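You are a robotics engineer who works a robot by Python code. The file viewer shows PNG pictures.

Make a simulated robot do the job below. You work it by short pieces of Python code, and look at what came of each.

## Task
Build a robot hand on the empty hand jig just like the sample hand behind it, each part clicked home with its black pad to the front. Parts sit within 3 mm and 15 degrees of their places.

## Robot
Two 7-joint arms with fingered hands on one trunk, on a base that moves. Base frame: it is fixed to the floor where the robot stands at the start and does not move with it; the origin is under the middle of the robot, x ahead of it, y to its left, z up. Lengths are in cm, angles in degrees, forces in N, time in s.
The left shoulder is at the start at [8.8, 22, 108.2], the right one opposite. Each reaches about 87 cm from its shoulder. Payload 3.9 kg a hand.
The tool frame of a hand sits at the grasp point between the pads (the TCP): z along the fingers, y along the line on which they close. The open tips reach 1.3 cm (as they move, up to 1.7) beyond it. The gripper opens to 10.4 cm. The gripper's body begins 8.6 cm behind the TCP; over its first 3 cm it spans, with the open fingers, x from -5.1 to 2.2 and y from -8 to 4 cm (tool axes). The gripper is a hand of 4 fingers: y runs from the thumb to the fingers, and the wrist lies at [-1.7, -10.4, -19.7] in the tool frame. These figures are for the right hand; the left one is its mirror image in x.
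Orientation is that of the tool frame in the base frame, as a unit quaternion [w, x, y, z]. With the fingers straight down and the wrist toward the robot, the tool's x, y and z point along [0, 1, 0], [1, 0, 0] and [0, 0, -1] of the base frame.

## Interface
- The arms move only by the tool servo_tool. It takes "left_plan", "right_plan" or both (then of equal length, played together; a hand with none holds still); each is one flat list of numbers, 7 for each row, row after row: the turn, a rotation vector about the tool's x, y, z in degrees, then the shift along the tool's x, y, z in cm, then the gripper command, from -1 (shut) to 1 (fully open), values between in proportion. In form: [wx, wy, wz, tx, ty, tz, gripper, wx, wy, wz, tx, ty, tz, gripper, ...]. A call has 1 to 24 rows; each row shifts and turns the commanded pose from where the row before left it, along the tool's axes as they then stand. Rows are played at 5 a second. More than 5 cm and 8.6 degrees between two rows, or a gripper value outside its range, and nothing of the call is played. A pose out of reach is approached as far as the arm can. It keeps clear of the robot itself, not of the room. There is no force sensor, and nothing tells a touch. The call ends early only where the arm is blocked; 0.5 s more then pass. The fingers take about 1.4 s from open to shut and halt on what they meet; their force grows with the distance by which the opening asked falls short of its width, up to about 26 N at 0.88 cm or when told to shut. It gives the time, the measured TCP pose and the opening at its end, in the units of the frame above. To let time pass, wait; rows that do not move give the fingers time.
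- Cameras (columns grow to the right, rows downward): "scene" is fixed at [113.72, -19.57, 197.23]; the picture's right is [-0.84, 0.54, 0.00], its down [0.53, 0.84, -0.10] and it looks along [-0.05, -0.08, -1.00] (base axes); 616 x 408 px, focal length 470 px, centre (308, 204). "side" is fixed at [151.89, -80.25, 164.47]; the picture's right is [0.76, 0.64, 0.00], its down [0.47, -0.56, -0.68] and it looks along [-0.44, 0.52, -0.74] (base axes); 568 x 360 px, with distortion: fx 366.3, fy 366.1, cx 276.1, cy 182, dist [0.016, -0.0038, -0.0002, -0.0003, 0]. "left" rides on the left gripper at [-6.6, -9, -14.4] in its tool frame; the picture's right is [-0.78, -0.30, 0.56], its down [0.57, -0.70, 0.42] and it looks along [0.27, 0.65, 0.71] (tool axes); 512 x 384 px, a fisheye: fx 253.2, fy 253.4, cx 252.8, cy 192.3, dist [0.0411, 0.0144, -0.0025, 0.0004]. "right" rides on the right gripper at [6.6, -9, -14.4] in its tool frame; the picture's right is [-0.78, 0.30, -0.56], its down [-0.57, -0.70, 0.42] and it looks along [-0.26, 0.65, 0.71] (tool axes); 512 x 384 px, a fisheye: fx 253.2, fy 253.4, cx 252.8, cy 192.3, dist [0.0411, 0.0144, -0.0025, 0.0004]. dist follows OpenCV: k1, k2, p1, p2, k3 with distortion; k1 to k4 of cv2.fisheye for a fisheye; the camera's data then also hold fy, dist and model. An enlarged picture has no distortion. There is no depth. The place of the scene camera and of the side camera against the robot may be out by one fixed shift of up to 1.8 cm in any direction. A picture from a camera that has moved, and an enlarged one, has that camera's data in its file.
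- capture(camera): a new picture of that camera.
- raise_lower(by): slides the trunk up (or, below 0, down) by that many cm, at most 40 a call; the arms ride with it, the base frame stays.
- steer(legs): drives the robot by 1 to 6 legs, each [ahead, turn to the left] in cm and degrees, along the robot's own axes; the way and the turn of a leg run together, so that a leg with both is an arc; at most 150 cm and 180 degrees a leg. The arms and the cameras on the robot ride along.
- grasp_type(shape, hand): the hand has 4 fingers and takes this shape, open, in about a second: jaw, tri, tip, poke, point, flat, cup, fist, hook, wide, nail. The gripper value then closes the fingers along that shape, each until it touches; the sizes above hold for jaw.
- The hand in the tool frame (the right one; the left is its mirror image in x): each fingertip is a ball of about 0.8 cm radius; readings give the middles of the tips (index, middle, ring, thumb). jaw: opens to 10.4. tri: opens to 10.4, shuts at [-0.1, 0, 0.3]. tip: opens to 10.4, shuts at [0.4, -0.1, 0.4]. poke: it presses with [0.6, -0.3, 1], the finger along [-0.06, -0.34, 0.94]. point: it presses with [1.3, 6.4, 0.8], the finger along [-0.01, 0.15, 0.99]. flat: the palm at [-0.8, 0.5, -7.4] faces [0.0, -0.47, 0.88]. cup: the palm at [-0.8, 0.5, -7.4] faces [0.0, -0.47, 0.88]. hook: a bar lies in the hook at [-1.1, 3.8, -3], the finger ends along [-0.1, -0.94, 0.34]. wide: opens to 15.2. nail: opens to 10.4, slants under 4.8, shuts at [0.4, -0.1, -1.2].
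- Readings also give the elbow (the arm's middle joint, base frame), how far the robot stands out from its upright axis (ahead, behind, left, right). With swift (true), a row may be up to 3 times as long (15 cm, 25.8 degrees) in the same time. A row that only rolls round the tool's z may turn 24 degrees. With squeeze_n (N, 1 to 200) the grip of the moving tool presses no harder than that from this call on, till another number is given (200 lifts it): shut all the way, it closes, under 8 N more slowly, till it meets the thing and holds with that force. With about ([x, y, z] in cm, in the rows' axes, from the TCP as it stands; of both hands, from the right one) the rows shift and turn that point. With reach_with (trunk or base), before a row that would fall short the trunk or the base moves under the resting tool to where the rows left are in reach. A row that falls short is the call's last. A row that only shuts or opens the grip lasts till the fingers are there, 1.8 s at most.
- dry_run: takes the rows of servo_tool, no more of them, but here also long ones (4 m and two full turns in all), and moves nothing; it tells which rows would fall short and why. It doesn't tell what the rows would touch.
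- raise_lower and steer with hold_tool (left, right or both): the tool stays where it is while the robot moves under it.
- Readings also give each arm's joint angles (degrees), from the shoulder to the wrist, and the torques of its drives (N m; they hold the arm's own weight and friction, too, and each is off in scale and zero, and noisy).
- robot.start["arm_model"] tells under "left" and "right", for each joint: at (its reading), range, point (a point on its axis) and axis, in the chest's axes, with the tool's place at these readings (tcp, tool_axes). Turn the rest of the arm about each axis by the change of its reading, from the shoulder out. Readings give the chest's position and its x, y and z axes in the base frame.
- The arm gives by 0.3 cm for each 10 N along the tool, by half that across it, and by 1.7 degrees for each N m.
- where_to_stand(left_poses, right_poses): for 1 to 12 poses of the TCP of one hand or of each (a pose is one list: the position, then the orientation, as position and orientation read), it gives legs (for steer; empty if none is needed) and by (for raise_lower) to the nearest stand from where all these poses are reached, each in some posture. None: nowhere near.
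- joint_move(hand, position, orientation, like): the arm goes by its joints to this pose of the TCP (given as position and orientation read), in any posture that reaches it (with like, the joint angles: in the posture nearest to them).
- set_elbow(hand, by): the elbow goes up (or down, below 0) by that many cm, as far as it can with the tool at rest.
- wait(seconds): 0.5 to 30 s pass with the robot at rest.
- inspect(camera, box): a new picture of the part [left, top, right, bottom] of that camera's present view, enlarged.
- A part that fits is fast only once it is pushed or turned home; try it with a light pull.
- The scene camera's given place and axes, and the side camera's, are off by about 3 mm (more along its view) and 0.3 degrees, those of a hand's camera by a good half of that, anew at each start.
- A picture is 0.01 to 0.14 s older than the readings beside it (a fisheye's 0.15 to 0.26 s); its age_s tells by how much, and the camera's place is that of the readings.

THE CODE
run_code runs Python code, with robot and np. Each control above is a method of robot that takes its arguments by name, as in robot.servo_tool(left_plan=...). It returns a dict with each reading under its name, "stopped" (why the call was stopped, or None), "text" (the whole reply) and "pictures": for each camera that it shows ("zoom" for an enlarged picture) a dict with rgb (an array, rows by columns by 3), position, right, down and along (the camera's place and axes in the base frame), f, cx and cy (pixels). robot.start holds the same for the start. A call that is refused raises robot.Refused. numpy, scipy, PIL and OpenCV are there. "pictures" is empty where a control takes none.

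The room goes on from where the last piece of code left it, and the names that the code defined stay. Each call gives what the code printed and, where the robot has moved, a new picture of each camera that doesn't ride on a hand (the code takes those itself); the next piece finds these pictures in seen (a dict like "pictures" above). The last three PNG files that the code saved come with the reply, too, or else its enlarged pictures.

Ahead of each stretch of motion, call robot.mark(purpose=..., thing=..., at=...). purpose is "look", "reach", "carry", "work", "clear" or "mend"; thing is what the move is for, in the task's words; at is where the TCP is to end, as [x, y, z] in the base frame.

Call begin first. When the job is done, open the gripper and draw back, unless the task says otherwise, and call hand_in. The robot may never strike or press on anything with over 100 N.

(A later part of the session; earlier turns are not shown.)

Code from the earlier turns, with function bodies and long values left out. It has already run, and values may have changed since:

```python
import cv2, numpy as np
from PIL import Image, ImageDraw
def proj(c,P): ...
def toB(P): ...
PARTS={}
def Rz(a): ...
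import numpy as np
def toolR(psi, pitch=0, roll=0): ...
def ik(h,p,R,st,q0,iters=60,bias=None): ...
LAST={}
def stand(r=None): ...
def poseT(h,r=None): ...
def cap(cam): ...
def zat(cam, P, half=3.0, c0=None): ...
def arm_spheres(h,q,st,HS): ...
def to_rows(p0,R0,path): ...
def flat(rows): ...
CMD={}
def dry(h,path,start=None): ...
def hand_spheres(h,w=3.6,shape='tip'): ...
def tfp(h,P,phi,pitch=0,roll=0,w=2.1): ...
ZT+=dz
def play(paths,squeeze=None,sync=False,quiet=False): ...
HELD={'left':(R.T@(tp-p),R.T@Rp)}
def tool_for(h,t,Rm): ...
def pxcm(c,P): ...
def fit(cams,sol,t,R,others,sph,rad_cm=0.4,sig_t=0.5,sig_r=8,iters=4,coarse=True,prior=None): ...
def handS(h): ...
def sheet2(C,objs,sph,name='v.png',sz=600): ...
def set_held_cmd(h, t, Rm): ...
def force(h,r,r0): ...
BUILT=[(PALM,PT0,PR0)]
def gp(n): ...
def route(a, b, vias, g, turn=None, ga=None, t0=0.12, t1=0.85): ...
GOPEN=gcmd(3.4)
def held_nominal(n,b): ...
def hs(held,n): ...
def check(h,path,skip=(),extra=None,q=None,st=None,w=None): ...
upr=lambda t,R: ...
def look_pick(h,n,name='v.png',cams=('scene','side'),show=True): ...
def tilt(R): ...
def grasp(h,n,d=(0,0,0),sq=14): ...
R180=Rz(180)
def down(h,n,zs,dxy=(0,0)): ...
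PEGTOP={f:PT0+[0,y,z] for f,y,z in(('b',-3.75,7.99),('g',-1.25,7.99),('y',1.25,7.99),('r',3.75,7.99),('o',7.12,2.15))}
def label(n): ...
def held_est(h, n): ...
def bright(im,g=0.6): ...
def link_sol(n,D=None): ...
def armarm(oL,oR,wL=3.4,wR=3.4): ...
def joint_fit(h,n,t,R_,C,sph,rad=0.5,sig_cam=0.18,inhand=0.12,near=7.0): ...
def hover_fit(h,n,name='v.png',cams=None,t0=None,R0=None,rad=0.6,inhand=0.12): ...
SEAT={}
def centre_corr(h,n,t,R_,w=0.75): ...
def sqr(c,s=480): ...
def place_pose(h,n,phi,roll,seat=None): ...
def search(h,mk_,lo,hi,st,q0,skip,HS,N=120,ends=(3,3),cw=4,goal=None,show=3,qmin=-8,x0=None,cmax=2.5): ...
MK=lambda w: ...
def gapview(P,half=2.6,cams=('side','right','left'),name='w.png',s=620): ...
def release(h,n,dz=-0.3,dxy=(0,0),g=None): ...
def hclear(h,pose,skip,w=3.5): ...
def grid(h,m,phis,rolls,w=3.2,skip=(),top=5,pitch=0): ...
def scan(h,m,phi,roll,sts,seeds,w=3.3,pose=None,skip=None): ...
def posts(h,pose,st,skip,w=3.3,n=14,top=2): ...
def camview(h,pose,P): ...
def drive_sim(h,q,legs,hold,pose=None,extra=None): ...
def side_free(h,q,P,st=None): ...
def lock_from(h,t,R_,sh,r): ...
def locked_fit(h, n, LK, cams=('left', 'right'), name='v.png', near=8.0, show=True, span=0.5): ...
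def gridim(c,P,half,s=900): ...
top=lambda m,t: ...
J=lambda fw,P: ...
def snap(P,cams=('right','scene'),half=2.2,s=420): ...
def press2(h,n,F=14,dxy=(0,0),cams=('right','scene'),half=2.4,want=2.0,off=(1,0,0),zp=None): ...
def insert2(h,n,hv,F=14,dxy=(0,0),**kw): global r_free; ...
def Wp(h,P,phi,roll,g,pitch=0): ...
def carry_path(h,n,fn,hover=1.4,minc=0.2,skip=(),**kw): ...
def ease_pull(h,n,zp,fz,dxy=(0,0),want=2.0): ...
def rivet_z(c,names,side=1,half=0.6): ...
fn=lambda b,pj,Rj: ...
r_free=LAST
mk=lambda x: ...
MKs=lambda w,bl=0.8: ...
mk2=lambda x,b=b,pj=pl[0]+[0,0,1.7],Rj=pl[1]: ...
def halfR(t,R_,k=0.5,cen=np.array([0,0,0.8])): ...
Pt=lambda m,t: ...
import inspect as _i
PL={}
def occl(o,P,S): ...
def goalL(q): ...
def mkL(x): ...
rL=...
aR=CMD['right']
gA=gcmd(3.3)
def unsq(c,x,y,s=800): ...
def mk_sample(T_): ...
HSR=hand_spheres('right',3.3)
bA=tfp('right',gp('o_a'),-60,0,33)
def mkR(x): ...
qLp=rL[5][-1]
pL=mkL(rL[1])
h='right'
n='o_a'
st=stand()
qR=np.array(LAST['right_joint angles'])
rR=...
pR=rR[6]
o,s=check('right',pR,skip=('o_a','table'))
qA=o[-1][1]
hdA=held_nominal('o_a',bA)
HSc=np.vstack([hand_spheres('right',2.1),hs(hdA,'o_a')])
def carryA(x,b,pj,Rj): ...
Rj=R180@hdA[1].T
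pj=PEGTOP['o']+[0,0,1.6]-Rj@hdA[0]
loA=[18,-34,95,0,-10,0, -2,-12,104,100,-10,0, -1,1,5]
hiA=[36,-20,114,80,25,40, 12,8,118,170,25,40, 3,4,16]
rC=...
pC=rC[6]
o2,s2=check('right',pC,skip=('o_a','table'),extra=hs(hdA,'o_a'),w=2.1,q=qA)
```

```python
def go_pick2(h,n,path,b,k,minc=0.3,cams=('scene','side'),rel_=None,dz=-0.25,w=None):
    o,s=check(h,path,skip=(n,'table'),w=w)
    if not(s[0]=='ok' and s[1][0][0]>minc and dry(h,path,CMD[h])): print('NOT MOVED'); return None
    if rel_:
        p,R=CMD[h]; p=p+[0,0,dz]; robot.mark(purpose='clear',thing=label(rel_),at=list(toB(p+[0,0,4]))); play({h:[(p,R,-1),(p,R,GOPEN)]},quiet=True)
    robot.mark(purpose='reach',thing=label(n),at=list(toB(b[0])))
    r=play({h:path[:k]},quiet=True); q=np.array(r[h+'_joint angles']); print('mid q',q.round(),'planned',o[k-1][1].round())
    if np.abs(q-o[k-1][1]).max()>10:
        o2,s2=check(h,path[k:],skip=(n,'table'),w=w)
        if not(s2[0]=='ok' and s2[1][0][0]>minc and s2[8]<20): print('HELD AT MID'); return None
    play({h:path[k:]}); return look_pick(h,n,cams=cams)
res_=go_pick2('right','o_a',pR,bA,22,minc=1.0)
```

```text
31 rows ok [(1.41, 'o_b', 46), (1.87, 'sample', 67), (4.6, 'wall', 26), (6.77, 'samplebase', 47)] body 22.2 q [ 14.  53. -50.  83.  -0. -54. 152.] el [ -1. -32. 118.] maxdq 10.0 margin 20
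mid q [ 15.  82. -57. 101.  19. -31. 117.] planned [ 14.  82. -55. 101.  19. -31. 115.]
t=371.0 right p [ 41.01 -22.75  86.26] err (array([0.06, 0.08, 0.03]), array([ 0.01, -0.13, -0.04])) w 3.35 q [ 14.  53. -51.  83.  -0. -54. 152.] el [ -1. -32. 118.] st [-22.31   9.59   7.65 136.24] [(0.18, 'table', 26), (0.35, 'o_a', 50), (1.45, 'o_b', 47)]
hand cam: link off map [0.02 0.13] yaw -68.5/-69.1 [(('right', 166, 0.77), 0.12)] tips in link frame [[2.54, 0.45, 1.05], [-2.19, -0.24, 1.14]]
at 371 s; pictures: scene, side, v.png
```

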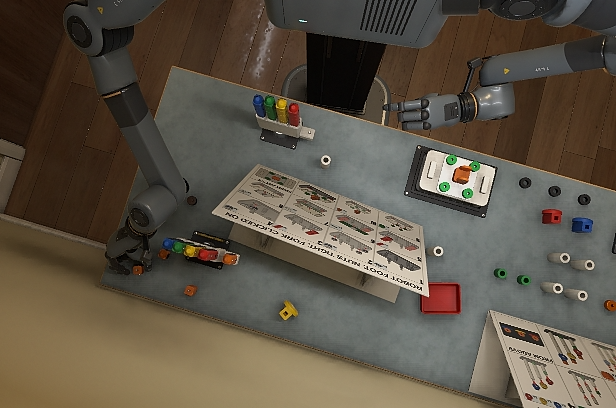

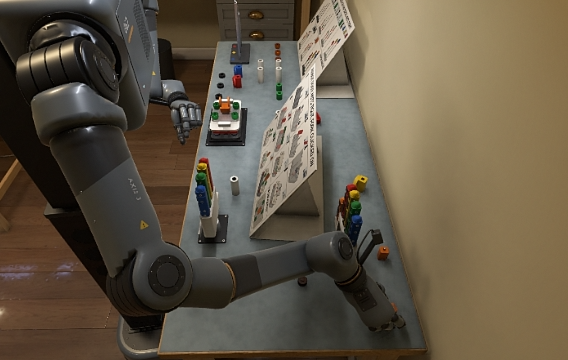

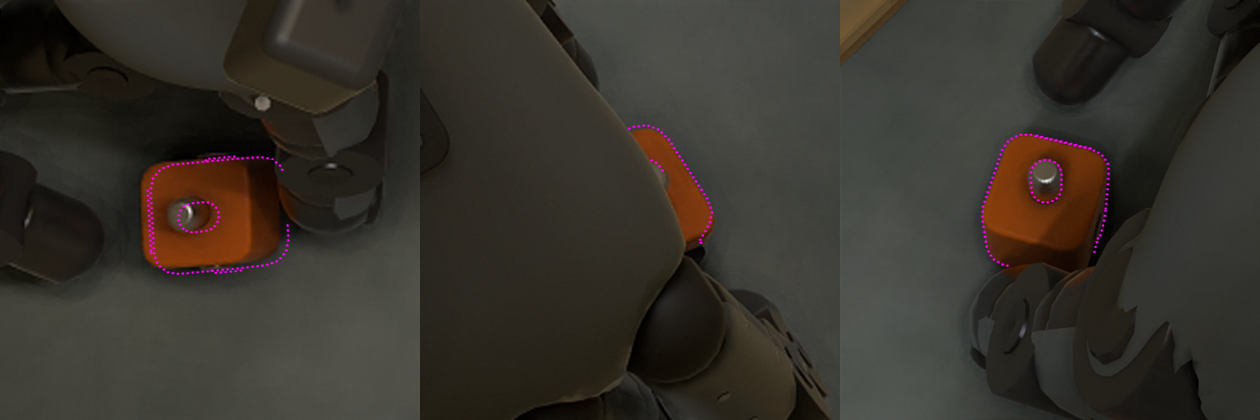

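```python
d=centre_corr(h,n,*res_); print(d); c=grasp(h,n,d,14); HELD[h]=held_est(h,n)
Image.fromarray(sqr(c,600)).save('v.png')
hd=HELD[h]; HSc=np.vstack([hand_spheres('right',2.1),hs(hd,n)]); Rj=R180@hd[1].T; pj=PEGTOP['o']+[0,0.1,1.6]-Rj@hd[0]; st=stand(); qA=np.array(LAST['right_joint angles']); b0=CMD[h]
rC=search('right',lambda x:carryA(x,b0,pj,Rj),[18,-34,94,0,-15,-5, -2,-12,108,100,-10,0, -1,1,5],[36,-20,114,80,25,40, 12,10,120,170,25,40, 3,4,16],st,qA,('table',),HSc,N=420,ends=(3,4),cmax=3.0,cw=4,goal=lambda q:-15*(q[5]>0),x0=rC[1])
pC=rC[6]; o2,s2=check('right',pC,skip=('table',),extra=hs(hd,n),w=2.1)
for i in list(range(0,len(o2),3))+[len(o2)-1]: print(i,pC[i][0].round(1),o2[i][1].round(),o2[i][2][:2],o2[i][4].round())
print('armarm',armarm([LAST['left_joint angles']],[x[1] for x in o2]))
```

```text
[0. 0. 0.]
closed w 1.97 tips [[0.82, 1.44, 0.26], [-0.31, -1.6, 0.15]] link [ 41.42 -22.53  85.16] [  6.7  -9.3 302.2] [(('right', 107, 0.86), 0.11)] tips in link frame [[1.18, -0.09, 1.64], [-1.93, -0.32, 0.76]]
  sc 10.5 [33.0, -29.0, 101.0, 47.0, -15.0, -5.0, -1.0, 10.0, 112.0, 168.0, 25.0, 30.0, 3.0, 3.0, 5.0] dq 15 m 19 c 2.9 44 rows; end [ 64.  27. -95. 109. 105. -83. -56.]
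  sc 10.4 [30.0, -26.0, 105.0, 45.0, -14.0, -5.0, 0.0, 10.0, 114.0, 169.0, 25.0, 29.0, 2.0, 3.0, 7.0] dq 13 m 16 c 3.6 44 rows; end [ 64.  27. -95. 109. 105. -83. -56.]
  sc 10.3 [32.0, -29.0, 101.0, 34.0, -12.0, -5.0, -0.0, 10.0, 111.0, 155.0, 25.0, 35.0, 2.0, 3.0, 7.0] dq 13 m 20 c 2.4 43 rows; end [ 63.  27. -95. 109. 105. -83. -56.]
   44 rows ok [(0.85, 'palm', 71), (1.34, 'Br', 71), (1.98, 'o_b', 47), (2.06, 'sample', 67)] body 8.6 q [ 64.  27. -95. 109. 105. -83. -56.] el [ 16. -13. 125.] maxdq 15.0 margin 19
0 [ 40.9 -23.1  87.2] [ 14.  54. -50.  85.   1. -54. 151.] [(1.98, 'o_b', 47), (2.06, 'sample', 67)] [ -2. -32. 119.]
3 [ 40.1 -24.2  90.2] [ 13.  65. -51.  92.  10. -46. 138.] [(3.8, 'sample', 67), (4.05, 'o_b', 49)] [ -2. -35. 123.]
6 [ 38.8 -25.1  92.4] [ 19.  77. -58.  96.  28. -32. 112.] [(5.04, 'wall', 20), (5.86, 'o_b', 50)] [ -1. -37. 129.]
9 [ 37.5 -26.   94.5] [ 33.  85. -71.  98.  54. -25.  75.] [(5.44, 'wall', 20), (7.99, 'o_b', 71)] [  0. -38. 134.]
12 [ 36.1 -26.9  96.7] [ 43.  89. -77.  99.  80. -28.  33.] [(5.68, 'wall', 27), (9.97, 'o_b', 26)] [  1. -38. 137.]
15 [ 34.8 -27.8  98.9] [ 47.  91. -76. 100.  92. -34.   2.] [(6.18, 'wall', 34), (11.7, 'sample', 23)] [  1. -38. 138.]
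18 [ 33.3 -28.3 101. ] [ 47.  95. -74. 104.  99. -38. -24.] [(8.08, 'wall', 34), (9.75, 'sample', 18)] [ -0. -38. 140.]
21 [ 27.8 -22.4 103. ] [ 46. 100. -70. 113. 118. -42. -52.] [(4.79, 'sample', 20), (13.21, 'card', 17)] [ -2. -38. 142.]
24 [ 21.8 -15.7 104.9] [ 47. 100. -67. 119. 130. -53. -69.] [(5.32, 'sample', 37), (6.67, 'card', 27)] [ -2. -38. 142.]
27 [ 15.8  -9.  106.8] [ 50.  93. -65. 123. 134. -66. -75.] [(2.89, 'card', 37), (7.09, 'cardrib', 37)] [  1. -37. 140.]
30 [  9.9  -2.4 108.7] [ 54.  79. -65. 125. 135. -78. -73.] [(4.88, 'card', 63), (6.77, 'Bg', 26)] [  6. -35. 136.]
33 [  3.9   4.3 110.6] [ 60.  58. -69. 123. 137. -88. -67.] [(3.18, 'Br', 71), (3.21, 'By', 71)] [ 13. -27. 132.]
36 [ -0.5  10.  110.3] [ 66.  36. -74. 114. 136. -95. -62.] [(4.68, 'Br', 71), (6.58, 'By', 71)] [ 16. -17. 129.]
39 [ 2.3 10.6 99.9] [ 68.  27. -88. 109. 114. -89. -57.] [(4.24, 'Br', 71), (4.66, 'palm', 71)] [ 17. -12. 128.]
42 [ 0.4  8.1 94.3] [ 64.  27. -95. 110. 105. -84. -56.] [(1.3, 'palm', 71), (1.57, 'Br', 71)] [ 16. -13. 126.]
43 [ 0.2  7.9 93.8] [ 64.  27. -95. 109. 105. -83. -56.] [(0.85, 'palm', 71), (1.34, 'Br', 71)] [ 16. -13. 125.]
armarm 7.3
at 373 s; pictures: scene, side, v.png
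```

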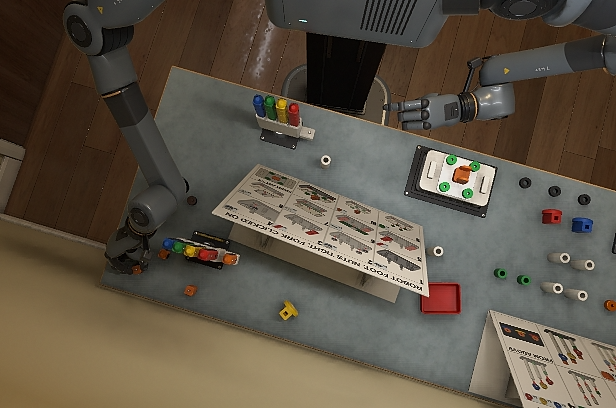

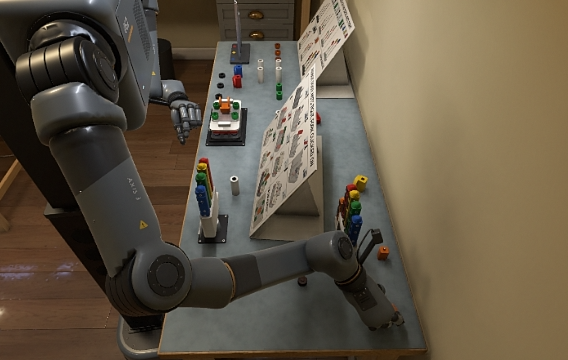

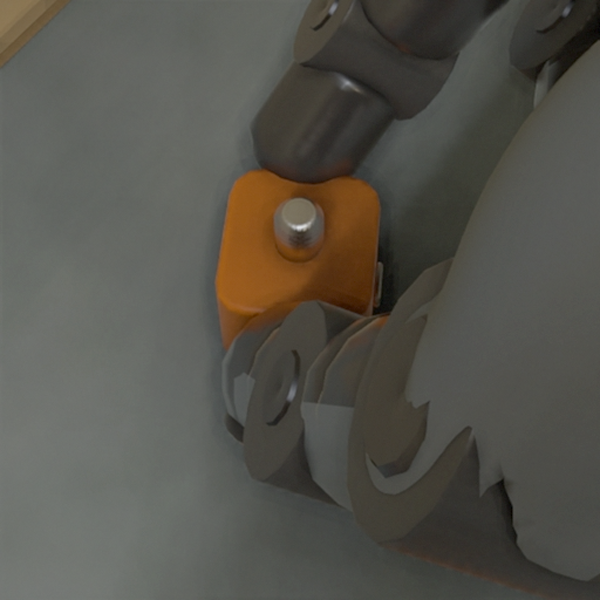

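```python
P=PARTS[n]; sph=handS(h); sol=link_sol(n); C={cam:zat(cam,np.r_[P['xy'],ZT+0.8],3.4) for cam in('right','scene','side')}
t,R_,info=fit([C['right']],sol,np.r_[P['xy']+[0.02,0.13],ZT],Rz(-60),[],sph,rad_cm=0.35,prior=upr)
pt,Rt=poseT(h); T=np.array(LAST[h+'_fingertips'])[[0,3]]@Rt.T+pt
print(t,tilt(R_),info,'tips in link',((T-t)@R_).round(2).tolist())
sheet2(C,[[(sol,t,R_)]],sph,'v.png',sz=600)
```

```text
[ 41.48 -22.62  85.2 ] [  0.    0.  302.1] [(('right', 119, 0.76), 0.1)] tips in link [[1.38, -0.07, 1.33], [-1.85, -0.32, 1.09]]
at 373 s; pictures: v.png
```

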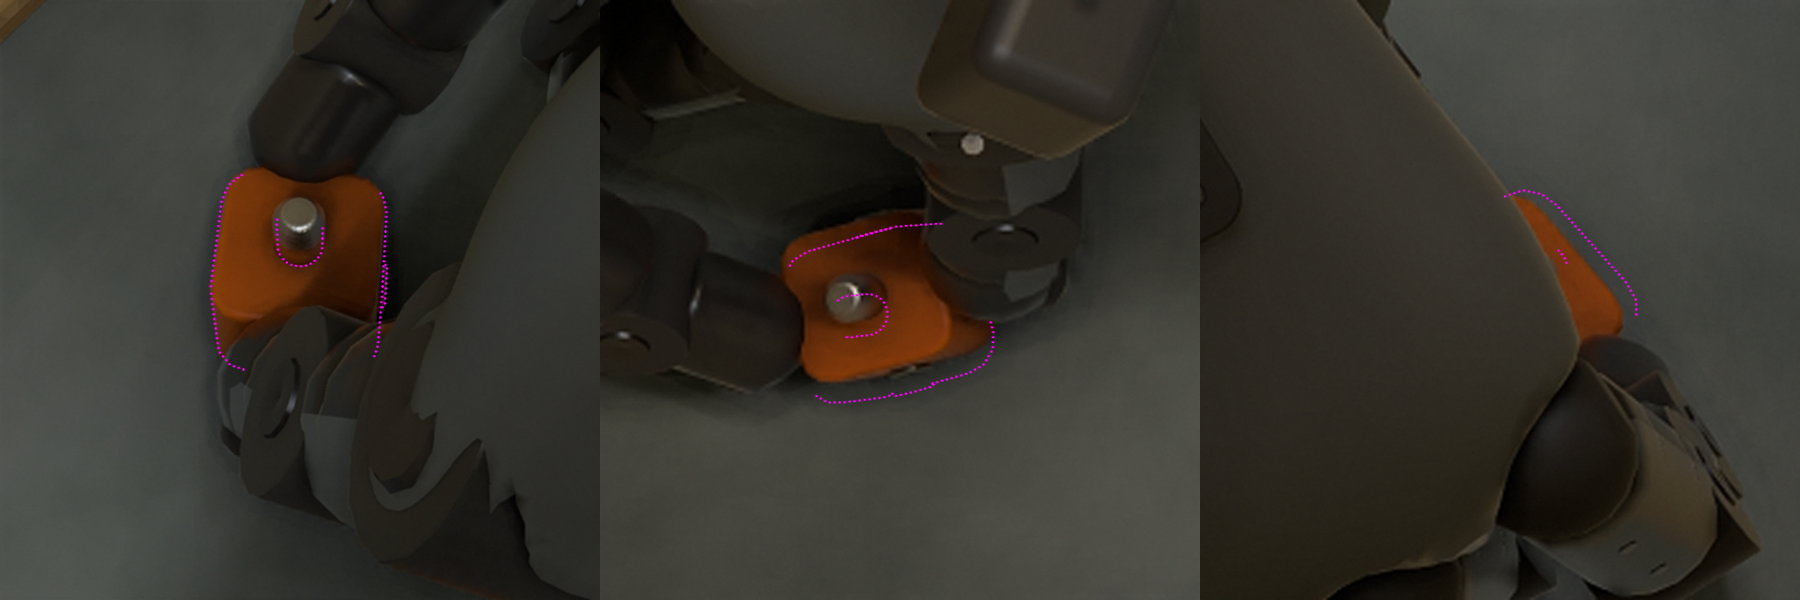

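```python
t2=t+R_@np.array([-0.2,-0.08,0.12]); HELD[h]=(Rt.T@(t2-pt),Rt.T@R_); HELD[h]=held_est(h,n)
hd=HELD[h]; HSc=np.vstack([hand_spheres('right',2.1),hs(hd,n)]); Rj=R180@hd[1].T; pj=PEGTOP['o']+[0,0,1.7]-Rj@hd[0]
def carryA(x,b,pj,Rj):
    up=b[0]+[0,-0.8,2.6]
    m1=(np.array([x[0],x[1],x[2]]),toolR(x[3],x[4],x[5])); m2=(np.array([x[6],x[7],x[8]]),toolR(x[9],x[10],x[11])); pre=(pj+[x[12],x[13],x[14]],Rj)
    W=[(b[0],b[1],-1),(up,b[1],-1)]+route((up,b[1]),m1,[],-1,turn=x[3]+60)[1:]+route(m1,m2,[],-1,turn=x[9]-x[3])[1:]+route(m2,pre,[],-1,turn=180-x[9])[1:]+[(pj+[0,0.6,1.2],Rj,-1),(pj,Rj,-1)]
    return MK(W)
rC=search('right',lambda x:carryA(x,b0,pj,Rj),[22,-32,96,20,-15,-5, -1,2,110,140,0,10, 0,2,4],[34,-22,110,70,10,20, 6,10,118,172,25,40, 2,4,12],st,qA,('table',),HSc,N=260,ends=(3,4),cmax=3.6,cw=4,goal=lambda q:-15*(q[5]>0),x0=[30,-26,105,45,-14,-5,0,10,114,169,25,29,2,3,7])
xC=rC[1]; pC=rC[6]; o2,s2=check('right',pC,skip=('table',),extra=hs(hd,n),w=2.1)
for i in list(range(0,len(o2),3))+[len(o2)-1]: print(i,pC[i][0].round(1),o2[i][1].round(),o2[i][2][:2],o2[i][4].round())
print('armarm',armarm([LAST['left_joint angles']],[x[1] for x in o2]))
def carry2(h,n,p2,k,minc=0.5,**kw):
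    hd=HELD[h]; pj,Rj=p2[-1][:2]
    o2,s2=check(h,p2,skip=('table',),extra=hs(hd,n),w=2.1)
    if not(s2[0]=='ok' and s2[1][0][0]>minc and s2[8]<20 and dry(h,p2+[(pj-[0,0,2.5],Rj,-1)],CMD[h])): print('NOT MOVED'); return None
    robot.mark(purpose='carry',thing=label(n),at=list(toB(pj)))
    r=play({h:p2[:k]},quiet=True); q=np.array(r[h+'_joint angles']); print('mid q',q.round(),'planned',o2[k-1][1].round(),'w',r[h+'_gripper_width'])
    if r[h+'_gripper_width']<1.5: print('LOST'); return None
    if np.abs(q-o2[k-1][1]).max()>10:
        o3,s3=check(h,p2[k:],skip=('table',),extra=hs(hd,n),w=2.1)
        if not(s3[0]=='ok' and s3[1][0][0]>minc and s3[8]<20 and dry(h,p2[k:],CMD[h])): print('HELD AT MID'); return None
    r=play({h:p2[k:]}); print('tips',r[h+'_fingertips'][0],r[h+'_fingertips'][3]); return hover_fit(h,n,**kw)
if rC[4]>2.5 and rC[3]>10 and len(pC)<=48: hv=carry2(h,n,pC,(len(pC)+1)//2,inhand=0.25)
```

```text
sc 15.0 [34.0, -29.0, 109.0, 31.0, -10.0, -5.0, -1.0, 10.0, 114.0, 154.0, 25.0, 40.0, 2.0, 3.0, 6.0] dq 13 m 19 c 3.7 43 rows; end [ 61.  29. -94. 113. 100. -84. -54.]
  sc 14.7 [34.0, -30.0, 106.0, 24.0, -10.0, -5.0, -1.0, 10.0, 115.0, 154.0, 25.0, 40.0, 2.0, 2.0, 5.0] dq 13 m 19 c 3.6 43 rows; end [ 61.  28. -94. 113. 100. -84. -54.]
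  sc 14.5 [32.0, -29.0, 103.0, 33.0, -11.0, -5.0, -1.0, 10.0, 116.0, 151.0, 25.0, 40.0, 2.0, 3.0, 4.0] dq 13 m 18 c 3.7 43 rows; end [ 64.  28. -96. 113. 102. -82. -54.]
   43 rows ok [(0.95, 'palm', 71), (1.24, 'Br', 71), (2.01, 'o_b', 47), (2.06, 'sample', 67)] body 8.4 q [ 61.  29. -94. 113. 100. -84. -54.] el [ 15. -14. 125.] maxdq 13.0 margin 19
0 [ 40.9 -23.1  87.2] [ 14.  55. -50.  85.   1. -54. 151.] [(2.01, 'o_b', 47), (2.06, 'sample', 67)] [ -2. -32. 119.]
3 [ 40.1 -24.3  91.4] [ 13.  67. -50.  95.  12. -48. 137.] [(4.35, 'sample', 67), (4.82, 'o_b', 50)] [ -2. -36. 124.]
6 [ 38.6 -25.4  95.5] [ 19.  81. -55. 101.  30. -37. 111.] [(5.2, 'wall', 20), (7.93, 'sample', 67)] [ -2. -38. 131.]
9 [ 37.2 -26.4  99.6] [ 29.  91. -62. 106.  54. -31.  76.] [(5.76, 'wall', 20), (11.46, 'sample', 47)] [ -2. -39. 137.]
12 [ 35.8 -27.5 103.7] [ 37.  98. -64. 109.  75. -33.  38.] [(6.44, 'wall', 27), (13.03, 'sample', 71)] [ -2. -39. 140.]
15 [ 34.3 -28.5 107.8] [ 41. 104. -62. 112.  90. -37.   5.] [(7.38, 'wall', 34), (12.88, 'sample', 22)] [ -4. -39. 143.]
18 [ 29.7 -24.  109.5] [ 42. 110. -60. 118. 117. -37. -30.] [(8.57, 'sample', 23), (12.0, 'wall', 34)] [ -6. -38. 145.]
21 [ 23.9 -17.6 110.4] [ 44. 110. -59. 121. 138. -47. -56.] [(8.22, 'sample', 37), (8.85, 'card', 20)] [ -6. -38. 146.]
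24 [ 18.1 -11.2 111.3] [ 46. 103. -58. 123. 144. -61. -66.] [(4.6, 'card', 37), (10.31, 'sample', 37)] [ -3. -38. 144.]
27 [ 12.4  -4.8 112.2] [ 49.  91. -57. 125. 143. -73. -65.] [(6.82, 'card', 40), (9.64, 'cardrib', 37)] [  2. -37. 139.]
30 [  6.6   1.6 113.1] [ 54.  71. -60. 124. 142. -84. -59.] [(6.43, 'By', 26), (7.19, 'Br', 26)] [  9. -32. 134.]
33 [  0.8   8.  114. ] [ 60.  47. -67. 118. 143. -92. -53.] [(5.92, 'Br', 50), (6.59, 'By', 50)] [ 15. -23. 129.]
36 [  0.3  10.1 107.4] [ 65.  34. -77. 114. 127. -93. -52.] [(3.77, 'Br', 71), (6.2, 'By', 71)] [ 16. -16. 128.]
39 [ 0.9  9.4 97.8] [ 64.  28. -89. 114. 105. -87. -52.] [(2.78, 'palm', 71), (2.95, 'Br', 71)] [ 16. -14. 126.]
42 [-0.2  7.7 93.8] [ 61.  29. -94. 113. 100. -84. -54.] [(0.95, 'palm', 71), (1.24, 'Br', 71)] [ 15. -14. 125.]
42 [-0.2  7.7 93.8] [ 61.  29. -94. 113. 100. -84. -54.] [(0.95, 'palm', 71), (1.24, 'Br', 71)] [ 15. -14. 125.]
armarm 7.1
   43 rows ok [(0.95, 'palm', 71), (1.24, 'Br', 71), (2.01, 'o_b', 47), (2.06, 'sample', 67)] body 8.4 q [ 61.  29. -94. 113. 100. -84. -54.] el [ 15. -14. 125.] maxdq 13.0 margin 19
mid q [ 41. 110. -56. 121. 138. -47. -56.] planned [ 44. 110. -59. 121. 138. -47. -56.] w 1.86
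t=382.2 right p [-0.2   7.7  94.01] err (array([-0.05,  0.02,  0.24]), array([-0.02,  0.01, -0.27])) w 1.86 q [ 61.  29. -94. 113. 100. -84. -54.] el [ 15. -14. 125.] st [-22.36   9.57   7.65 136.4 ] [(1.3, 'palm', 26), (1.63, 'Br', 26), (4.08, 'By', 26)]
tips [0.82, 1.44, 0.26] [0.0, -1.62, 0.19]
link - seat [-0.03  0.1   2.05] by cmd [0.  0.  1.7] cam shift {'left': array([ 0.44, -0.77,  0.05]), 'right': array([0.14, 0.26, 0.5 ])} tilt x,y / yaw [ -1.9   0.3 177.8] 
   [('le-l', 58, 1.0, 0.12), ('le-r', 113, 0.96, 0.07), ('ri-l', 70, 0.99, 0.14), ('ri-r', 62, 0.89, 0.14)] tips in link [[1.41, -0.07, 1.64], [-1.75, -0.25, 1.44]]
at 382 s; pictures: scene, side, v.png
```

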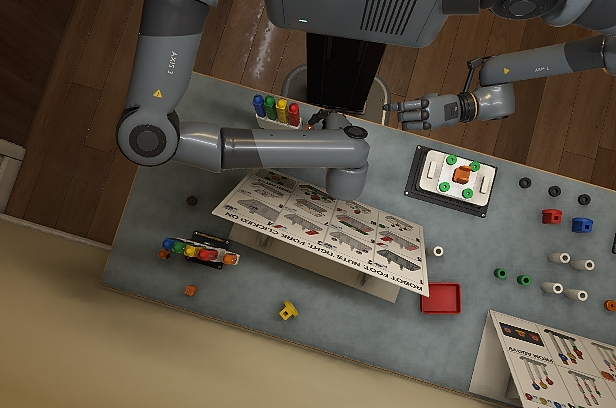

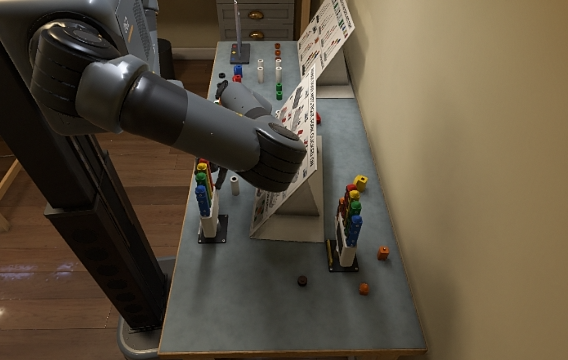

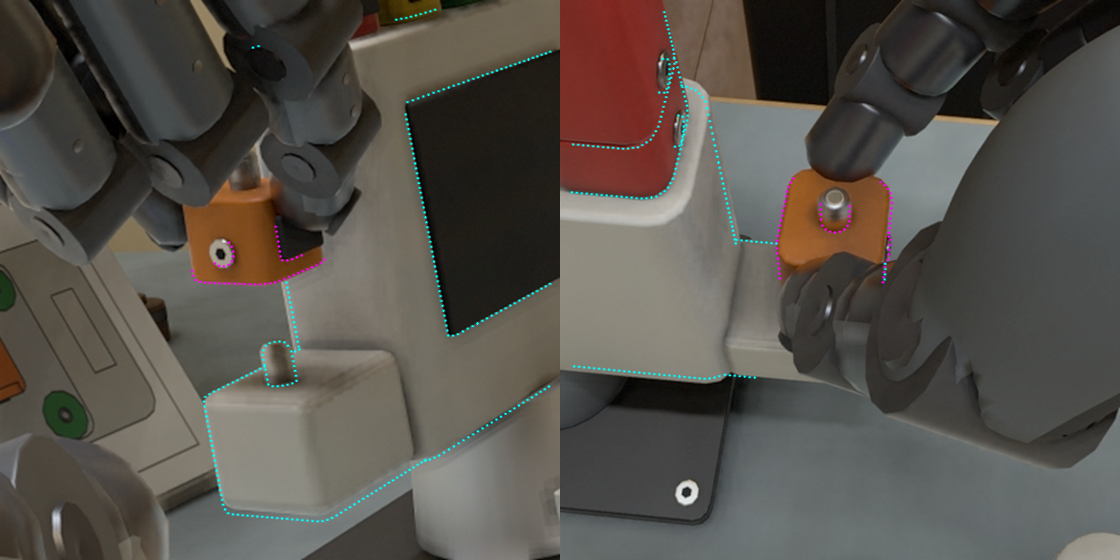

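```python
set_held_cmd(h,*halfR(*hv,k=0.7)); robot.mark(purpose='carry',thing=label(n),at=list(toB(tool_for(h,PEGTOP['o'],R180)[0])))
r=down(h,n,[1.6,1.2,0.9]); print((poseT(h)[0]-CMD[h][0]).round(2))
hv=hover_fit(h,n,t0=PEGTOP['o']+[0,0,0.9],R0=R180,rad=0.4,inhand=0.25,cams=('left','right','scene'))
```

```text
[0.08 0.13 0.27]
link - seat [ 0.09 -0.07  0.91] by cmd [0.  0.  0.9] cam shift {'left': array([ 0.47, -0.75,  0.1 ]), 'right': array([-0.09,  0.12,  0.26])} tilt x,y / yaw [ -3.1  -0.7 182.1] 
   [('le-l', 56, 1.0, 0.12), ('le-r', 103, 0.95, 0.06), ('ri-l', 74, 0.92, 0.23), ('ri-r', 65, 0.94, 0.17), ('sc-l', 54, 0.98, 0.12)] tips in link [[1.58, -0.28, 1.47], [-1.51, -0.34, 1.26]]
at 383 s; pictures: scene, side, v.png
```

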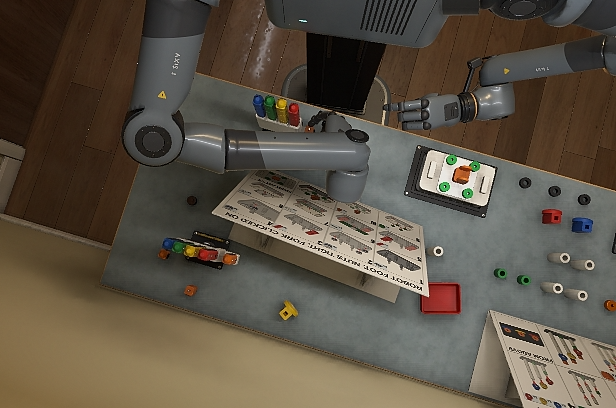

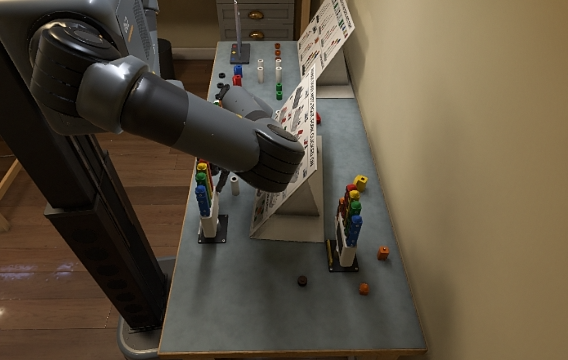

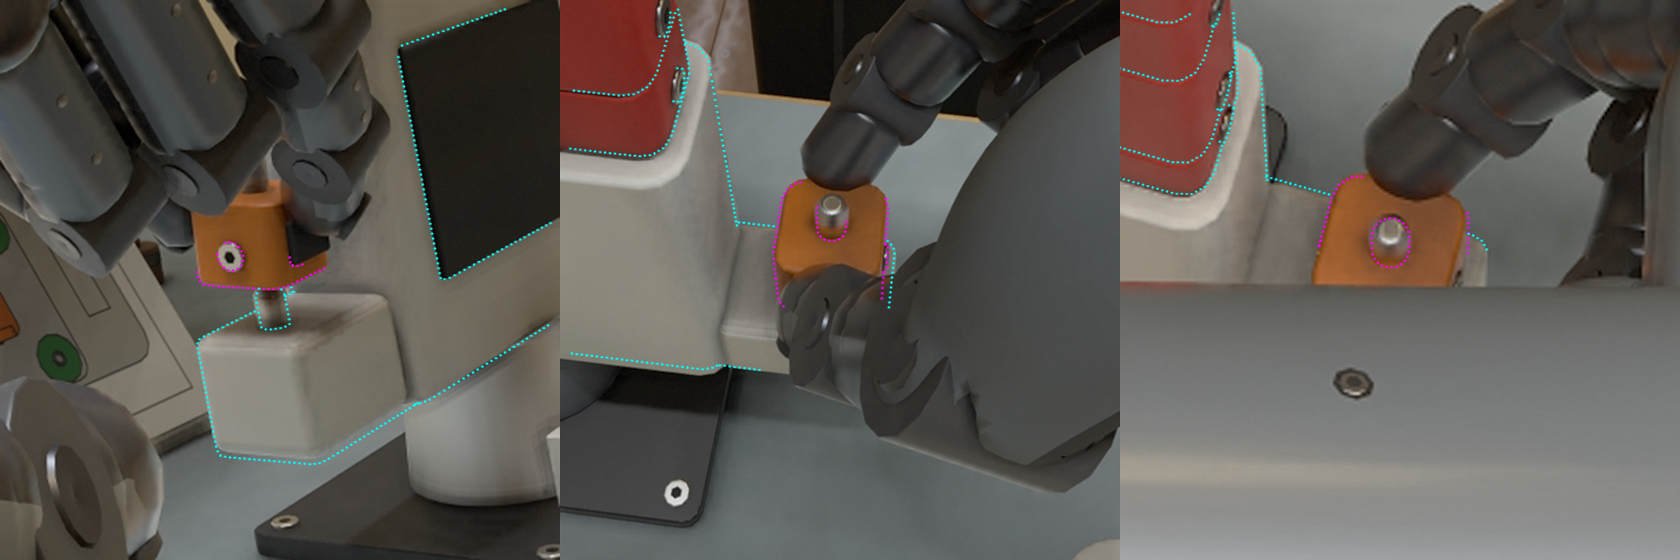

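```python
t_,Rh=halfR(PEGTOP['o']+np.array([0.07,-0.05,0.91]),hv[1],k=0.6,cen=np.array([0,0,0.2]))
f1=insert2(h,n,(t_,Rh),cams=('left','right'),off=(0,0,0.3))
print(f1,(poseT(h)[0]-CMD[h][0]).round(2))
```

```text
on peg: force [-2.4  0.1 -1.7] lag [0.11 0.15 0.31]
pressed at -0.74: force [ -1.6   1.9 -14.6] lag [-0.01  0.3   0.61] tips [0.81, 1.43, 0.3] [0.15, -1.64, 0.16]
eased at -0.27: force [-0.4 -1.8 -1.8]
pulled at -0.15: force [ 0.1 -1.  -1.3]
pulled at -0.05: force [ 0.8 -2.1  1.1]
pulled at 0.01: force [ 0.3 -1.6  1.3]
[ 0.3 -1.6  1.3] [-0.03  0.14  0.21]
at 387 s; pictures: scene, side, w.png
```

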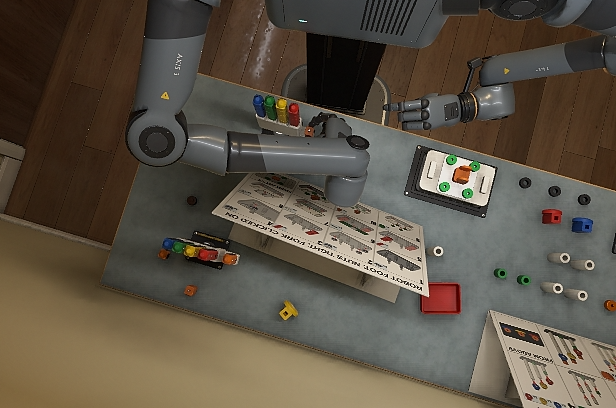

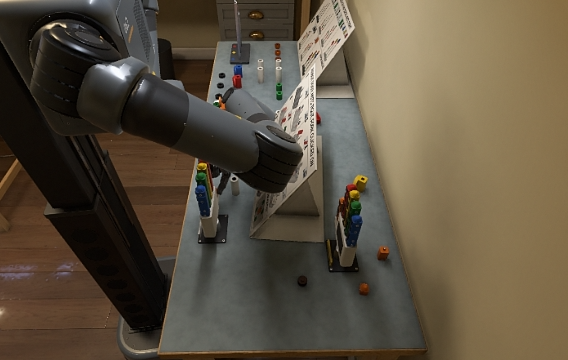

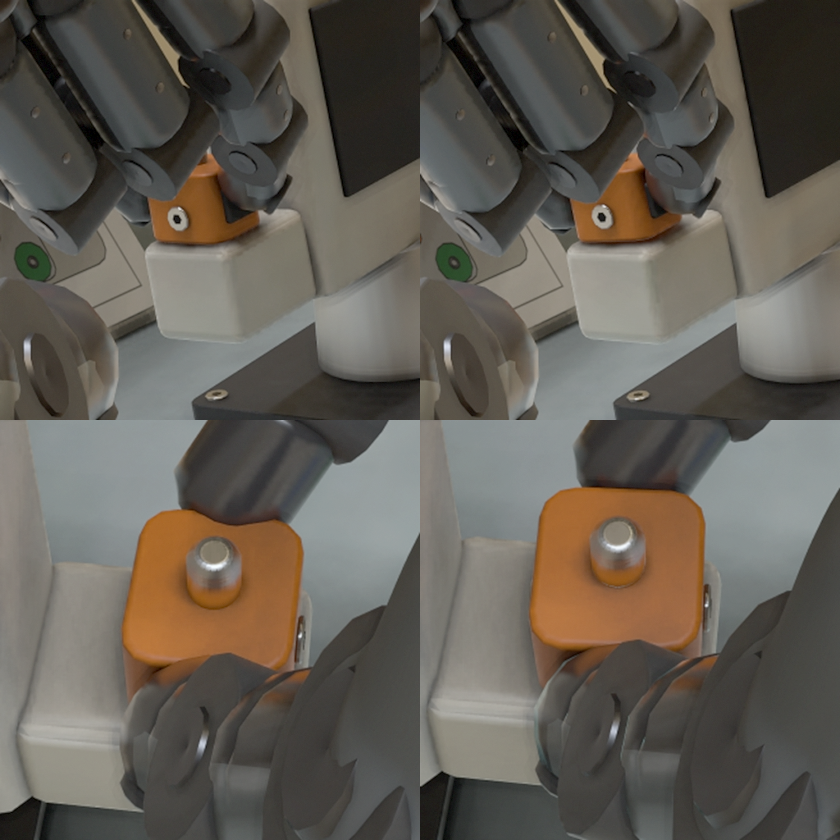

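```python
cL=zat('left',PEGTOP['o']+[0,0,0.3],2.6); im,bk,fw=gridim(cL,PEGTOP['o']+[0.47*0,0,0.3],2.6,900)
Image.fromarray(np.hstack([im,sqr(zat('right',PEGTOP['o']+[0,0,1.0],3.0),900)])).save('w.png')
print(LAST['right_fingertips'][0],LAST['right_fingertips'][3],LAST['right_gripper_width'])
hv2=hover_fit(h,n,t0=PEGTOP['o']+[0,0,0.05],R0=R180,rad=0.3,inhand=0.4,cams=('left','right','scene'))
```

```text
[0.81, 1.43, 0.3] [-0.04, -1.74, 0.21] 2.06
link - seat [-0.07 -0.08  0.05] by cmd [0.   0.   0.01] cam shift {'left': array([ 0.66, -1.08, -0.01]), 'right': array([-0.04,  0.06, -0.14])} tilt x,y / yaw [  3.9   0.6 182.5] 
   [('le-l', 42, 0.98, 0.2), ('le-r', 72, 1.0, 0.04), ('ri-l', 83, 0.96, 0.3), ('ri-r', 49, 0.94, 0.08), ('sc-l', 84, 0.96, 0.1)] tips in link [[1.6, -0.22, 0.82], [-1.68, -0.18, 0.77]]
at 387 s; pictures: w.png, v.png
```

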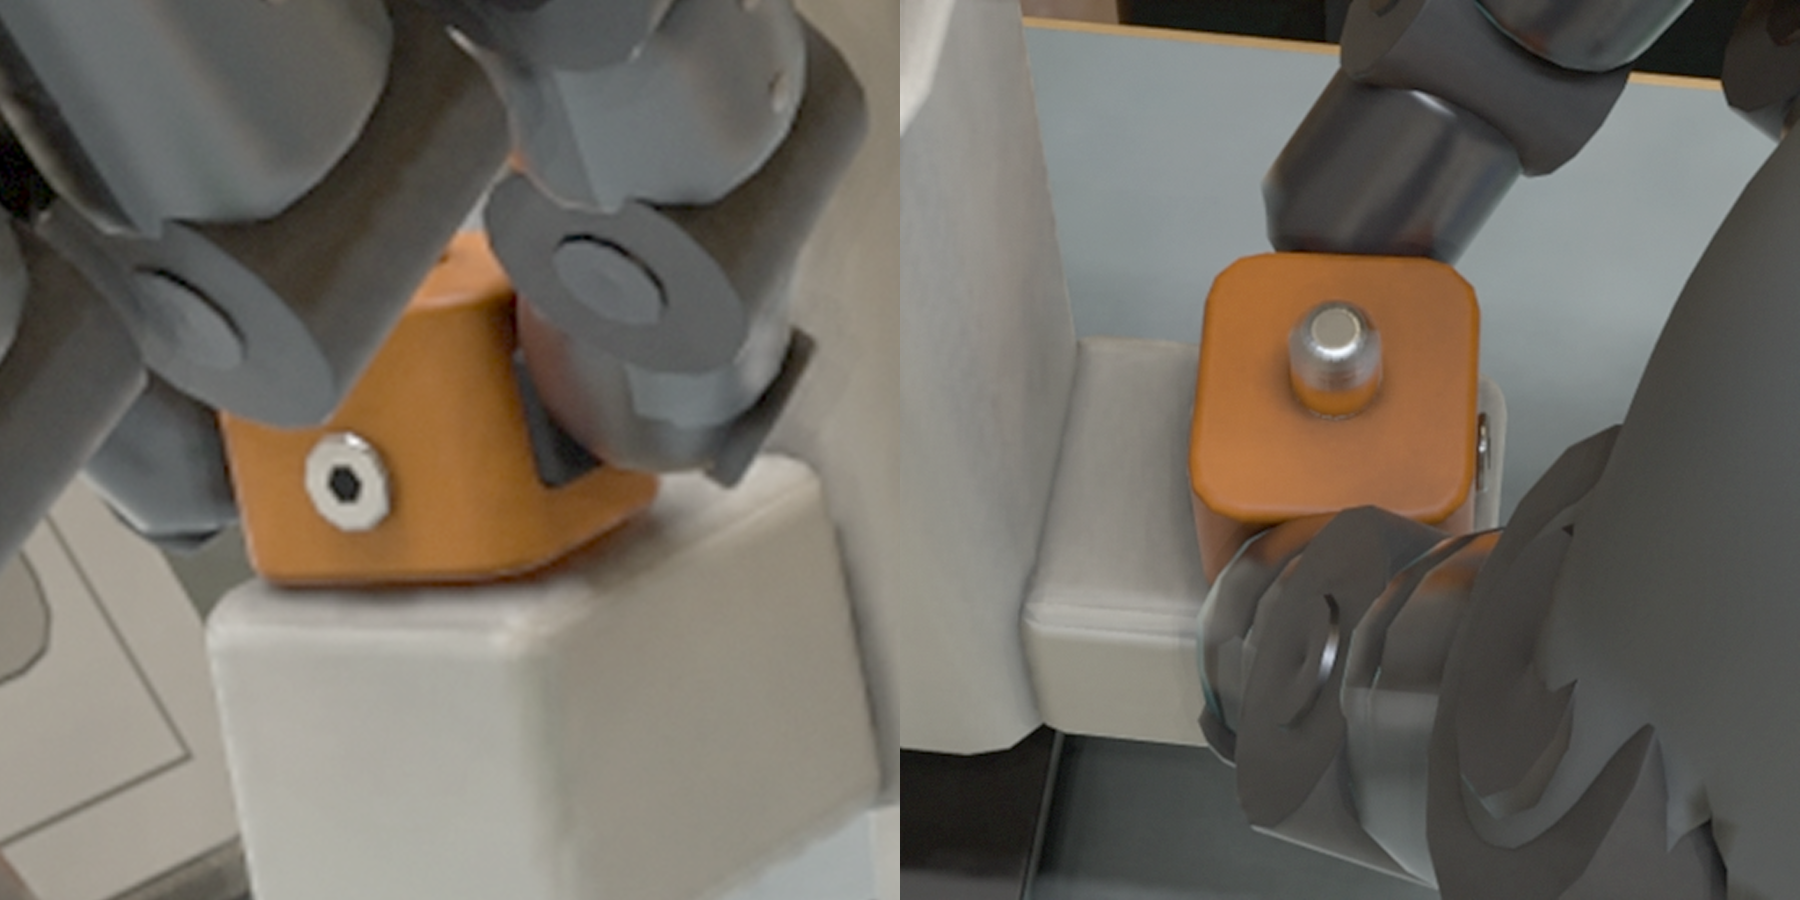

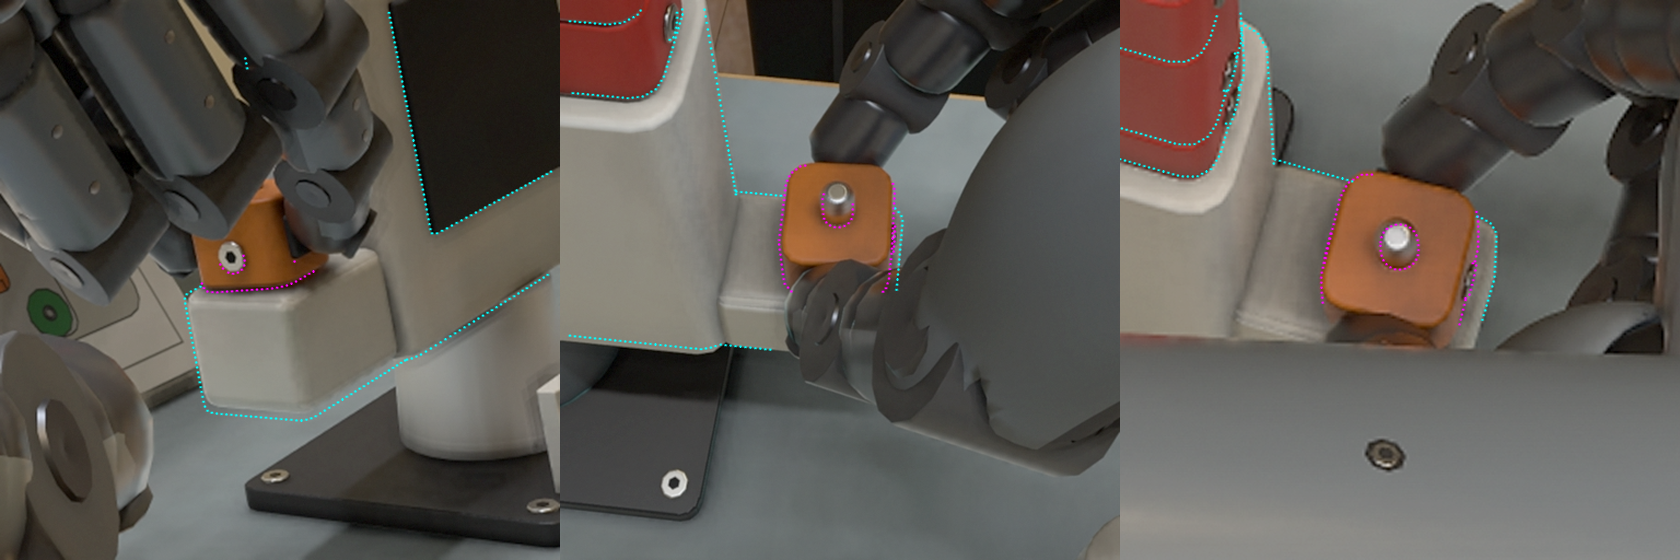

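```python
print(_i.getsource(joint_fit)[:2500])
c=dict(cL); c['position']=cL['position']+np.array([0.46,-0.76,0.08]); c['rgb']=bright(cL['rgb'],0.65)
sheet2({'left':c},[[(link_sol('o_a'),PEGTOP['o'],R180)],BUILT],handS('right'),'v.png',sz=1000)
Pw=PEGTOP['o']+[0,1.03,0.59]; print(proj(c,Pw),c['rgb'].shape,pxcm(c,Pw))
```

```text
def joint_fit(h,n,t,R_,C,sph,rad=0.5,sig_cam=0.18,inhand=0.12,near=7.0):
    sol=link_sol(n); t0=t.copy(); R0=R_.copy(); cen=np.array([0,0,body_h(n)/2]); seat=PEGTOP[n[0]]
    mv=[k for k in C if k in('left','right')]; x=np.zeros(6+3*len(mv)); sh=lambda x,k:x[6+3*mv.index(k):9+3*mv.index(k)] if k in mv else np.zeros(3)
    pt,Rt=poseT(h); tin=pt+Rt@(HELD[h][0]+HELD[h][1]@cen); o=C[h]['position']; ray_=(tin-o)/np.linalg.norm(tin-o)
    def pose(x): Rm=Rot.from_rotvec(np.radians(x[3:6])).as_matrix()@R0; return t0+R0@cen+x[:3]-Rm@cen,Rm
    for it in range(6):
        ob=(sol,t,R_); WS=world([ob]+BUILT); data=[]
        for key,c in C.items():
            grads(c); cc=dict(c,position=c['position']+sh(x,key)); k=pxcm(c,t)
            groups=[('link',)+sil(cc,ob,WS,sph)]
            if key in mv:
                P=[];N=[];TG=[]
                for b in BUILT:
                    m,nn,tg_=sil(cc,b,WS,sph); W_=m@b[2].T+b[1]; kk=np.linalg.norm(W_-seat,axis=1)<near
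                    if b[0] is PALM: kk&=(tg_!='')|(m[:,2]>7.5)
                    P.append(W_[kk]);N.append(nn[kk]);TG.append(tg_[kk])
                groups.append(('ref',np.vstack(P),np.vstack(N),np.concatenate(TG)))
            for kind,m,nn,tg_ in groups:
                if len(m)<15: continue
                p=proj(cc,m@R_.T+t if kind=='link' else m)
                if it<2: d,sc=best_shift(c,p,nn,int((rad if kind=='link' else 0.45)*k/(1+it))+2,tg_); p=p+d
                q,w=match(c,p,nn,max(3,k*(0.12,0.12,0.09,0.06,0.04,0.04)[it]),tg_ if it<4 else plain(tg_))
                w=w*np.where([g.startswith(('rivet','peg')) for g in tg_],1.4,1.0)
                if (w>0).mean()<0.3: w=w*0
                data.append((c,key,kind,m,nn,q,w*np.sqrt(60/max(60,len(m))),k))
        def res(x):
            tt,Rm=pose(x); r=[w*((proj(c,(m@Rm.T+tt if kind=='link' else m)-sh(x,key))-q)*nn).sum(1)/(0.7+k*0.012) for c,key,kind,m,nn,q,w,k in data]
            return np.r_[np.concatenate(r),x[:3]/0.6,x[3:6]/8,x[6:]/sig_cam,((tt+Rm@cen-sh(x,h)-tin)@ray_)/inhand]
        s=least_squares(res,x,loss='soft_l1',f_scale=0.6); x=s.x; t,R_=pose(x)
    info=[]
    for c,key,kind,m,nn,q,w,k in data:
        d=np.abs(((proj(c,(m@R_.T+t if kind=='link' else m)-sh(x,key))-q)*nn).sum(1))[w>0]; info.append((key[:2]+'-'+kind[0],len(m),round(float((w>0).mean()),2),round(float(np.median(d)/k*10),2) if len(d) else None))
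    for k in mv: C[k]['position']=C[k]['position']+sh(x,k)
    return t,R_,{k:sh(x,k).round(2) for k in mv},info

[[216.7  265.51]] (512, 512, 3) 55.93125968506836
at 387 s; pictures: v.png
```

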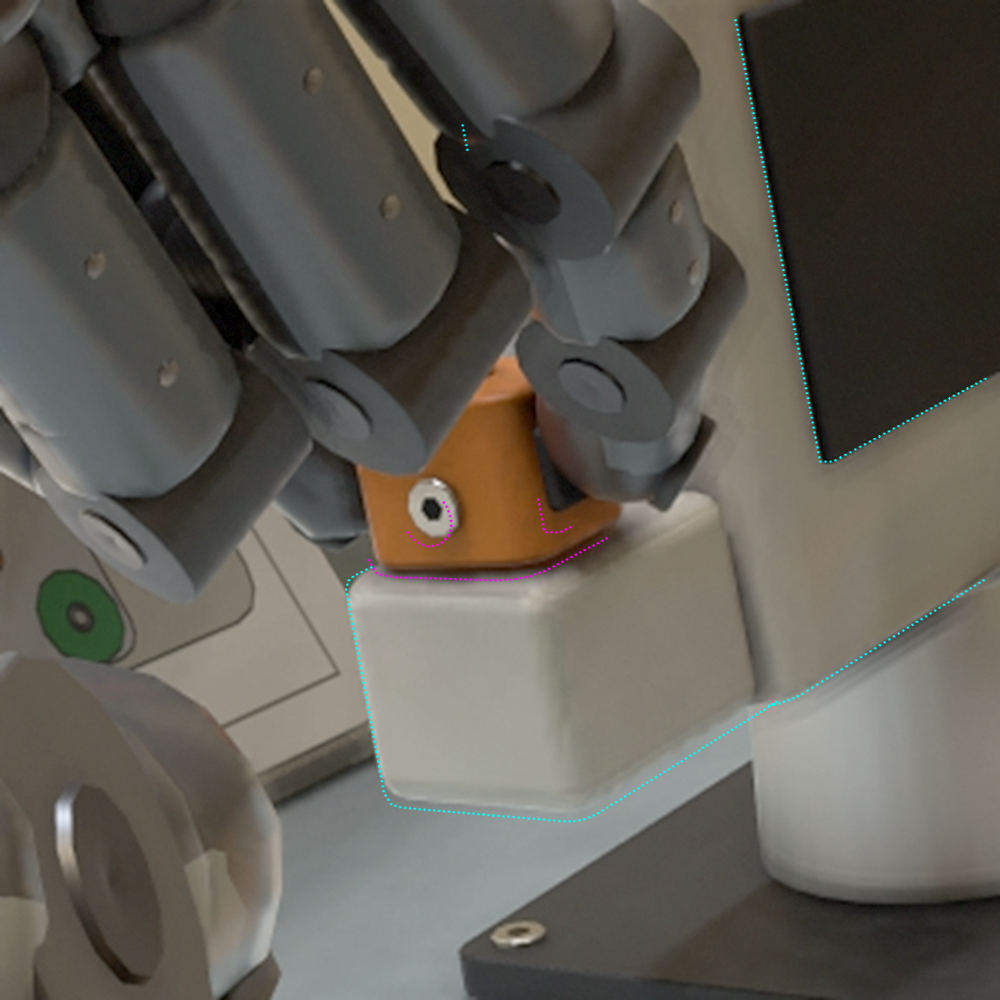

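```python
cref=zat('left',PEGTOP['o']+[0,0,0.3],2.6); c0L=cap('left')
def shift_of(ref,im,box):
    x0,y0,x1,y1=box; a=cv2.cvtColor(ref,cv2.COLOR_RGB2GRAY).astype(np.float32); b=cv2.cvtColor(im,cv2.COLOR_RGB2GRAY).astype(np.float32)
    a=cv2.GaussianBlur(a,(0,0),1.2); b=cv2.GaussianBlur(b,(0,0),1.2); m=26
    T_=a[y0:y1,x0:x1]; S_=b[max(y0-m,0):y1+m,max(x0-m,0):x1+m]; R_=cv2.matchTemplate(S_,T_,cv2.TM_CCOEFF_NORMED); j,i=np.unravel_index(R_.argmax(),R_.shape)
    def sub(v): return 0.5*(v[0]-v[2])/(v[0]-2*v[1]+v[2]) if len(v)==3 else 0
    return np.array([i+sub(R_[j,max(i-1,0):i+2])-(x0-max(x0-m,0)),j+sub(R_[max(j-1,0):j+2,i])-(y0-max(y0-m,0))]),float(R_.max())
KL=55.9
def meas(tag,boxes,P):
    c=zat('left',P,2.6,c0L); s=[shift_of(cref['rgb'],c['rgb'],b) for b in boxes]
    print(tag,'rel. to first box (right, up) cm:',[(((x[0]-s[0][0])*[1,-1]/KL).round(3).tolist(),round(x[1],2)) for x in s[1:]],'ref',s[0][0].round(1),round(s[0][1],2)); return c
BX=[(165,312,400,430),(203,243,240,282)]; PO=PEGTOP['o']+[0,0,0.3]
robot.mark(purpose='work',thing=label(n),at=list(toB(tool_for(h,PEGTOP['o'],R180)[0])))
zs=[-0.25,-0.5,-0.7]
r=play({h:[(*tool_for(h,PEGTOP['o']+[0,0,z],R180),-1) for z in zs]},squeeze=22,quiet=True)
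fz=force(h,r,r_free); print(fz,(poseT(h)[0]-CMD[h][0]).round(2),r['right_fingertips'][0],r['right_fingertips'][3])
c1=meas('pressed',BX,PO)
Image.fromarray(np.hstack([sqr(cref,800),sqr(c1,800)])).save('w.png')
```

```text
[  0.3   1.2 -12. ] [0.12 0.21 0.69] [0.81, 1.43, 0.3] [-0.02, -1.59, 0.19]
pressed rel. to first box (right, up) cm: [([-0.047, -0.065], 0.96)] ref [-1.8  0.8] 1.0
at 388 s; pictures: scene, side, w.png
```

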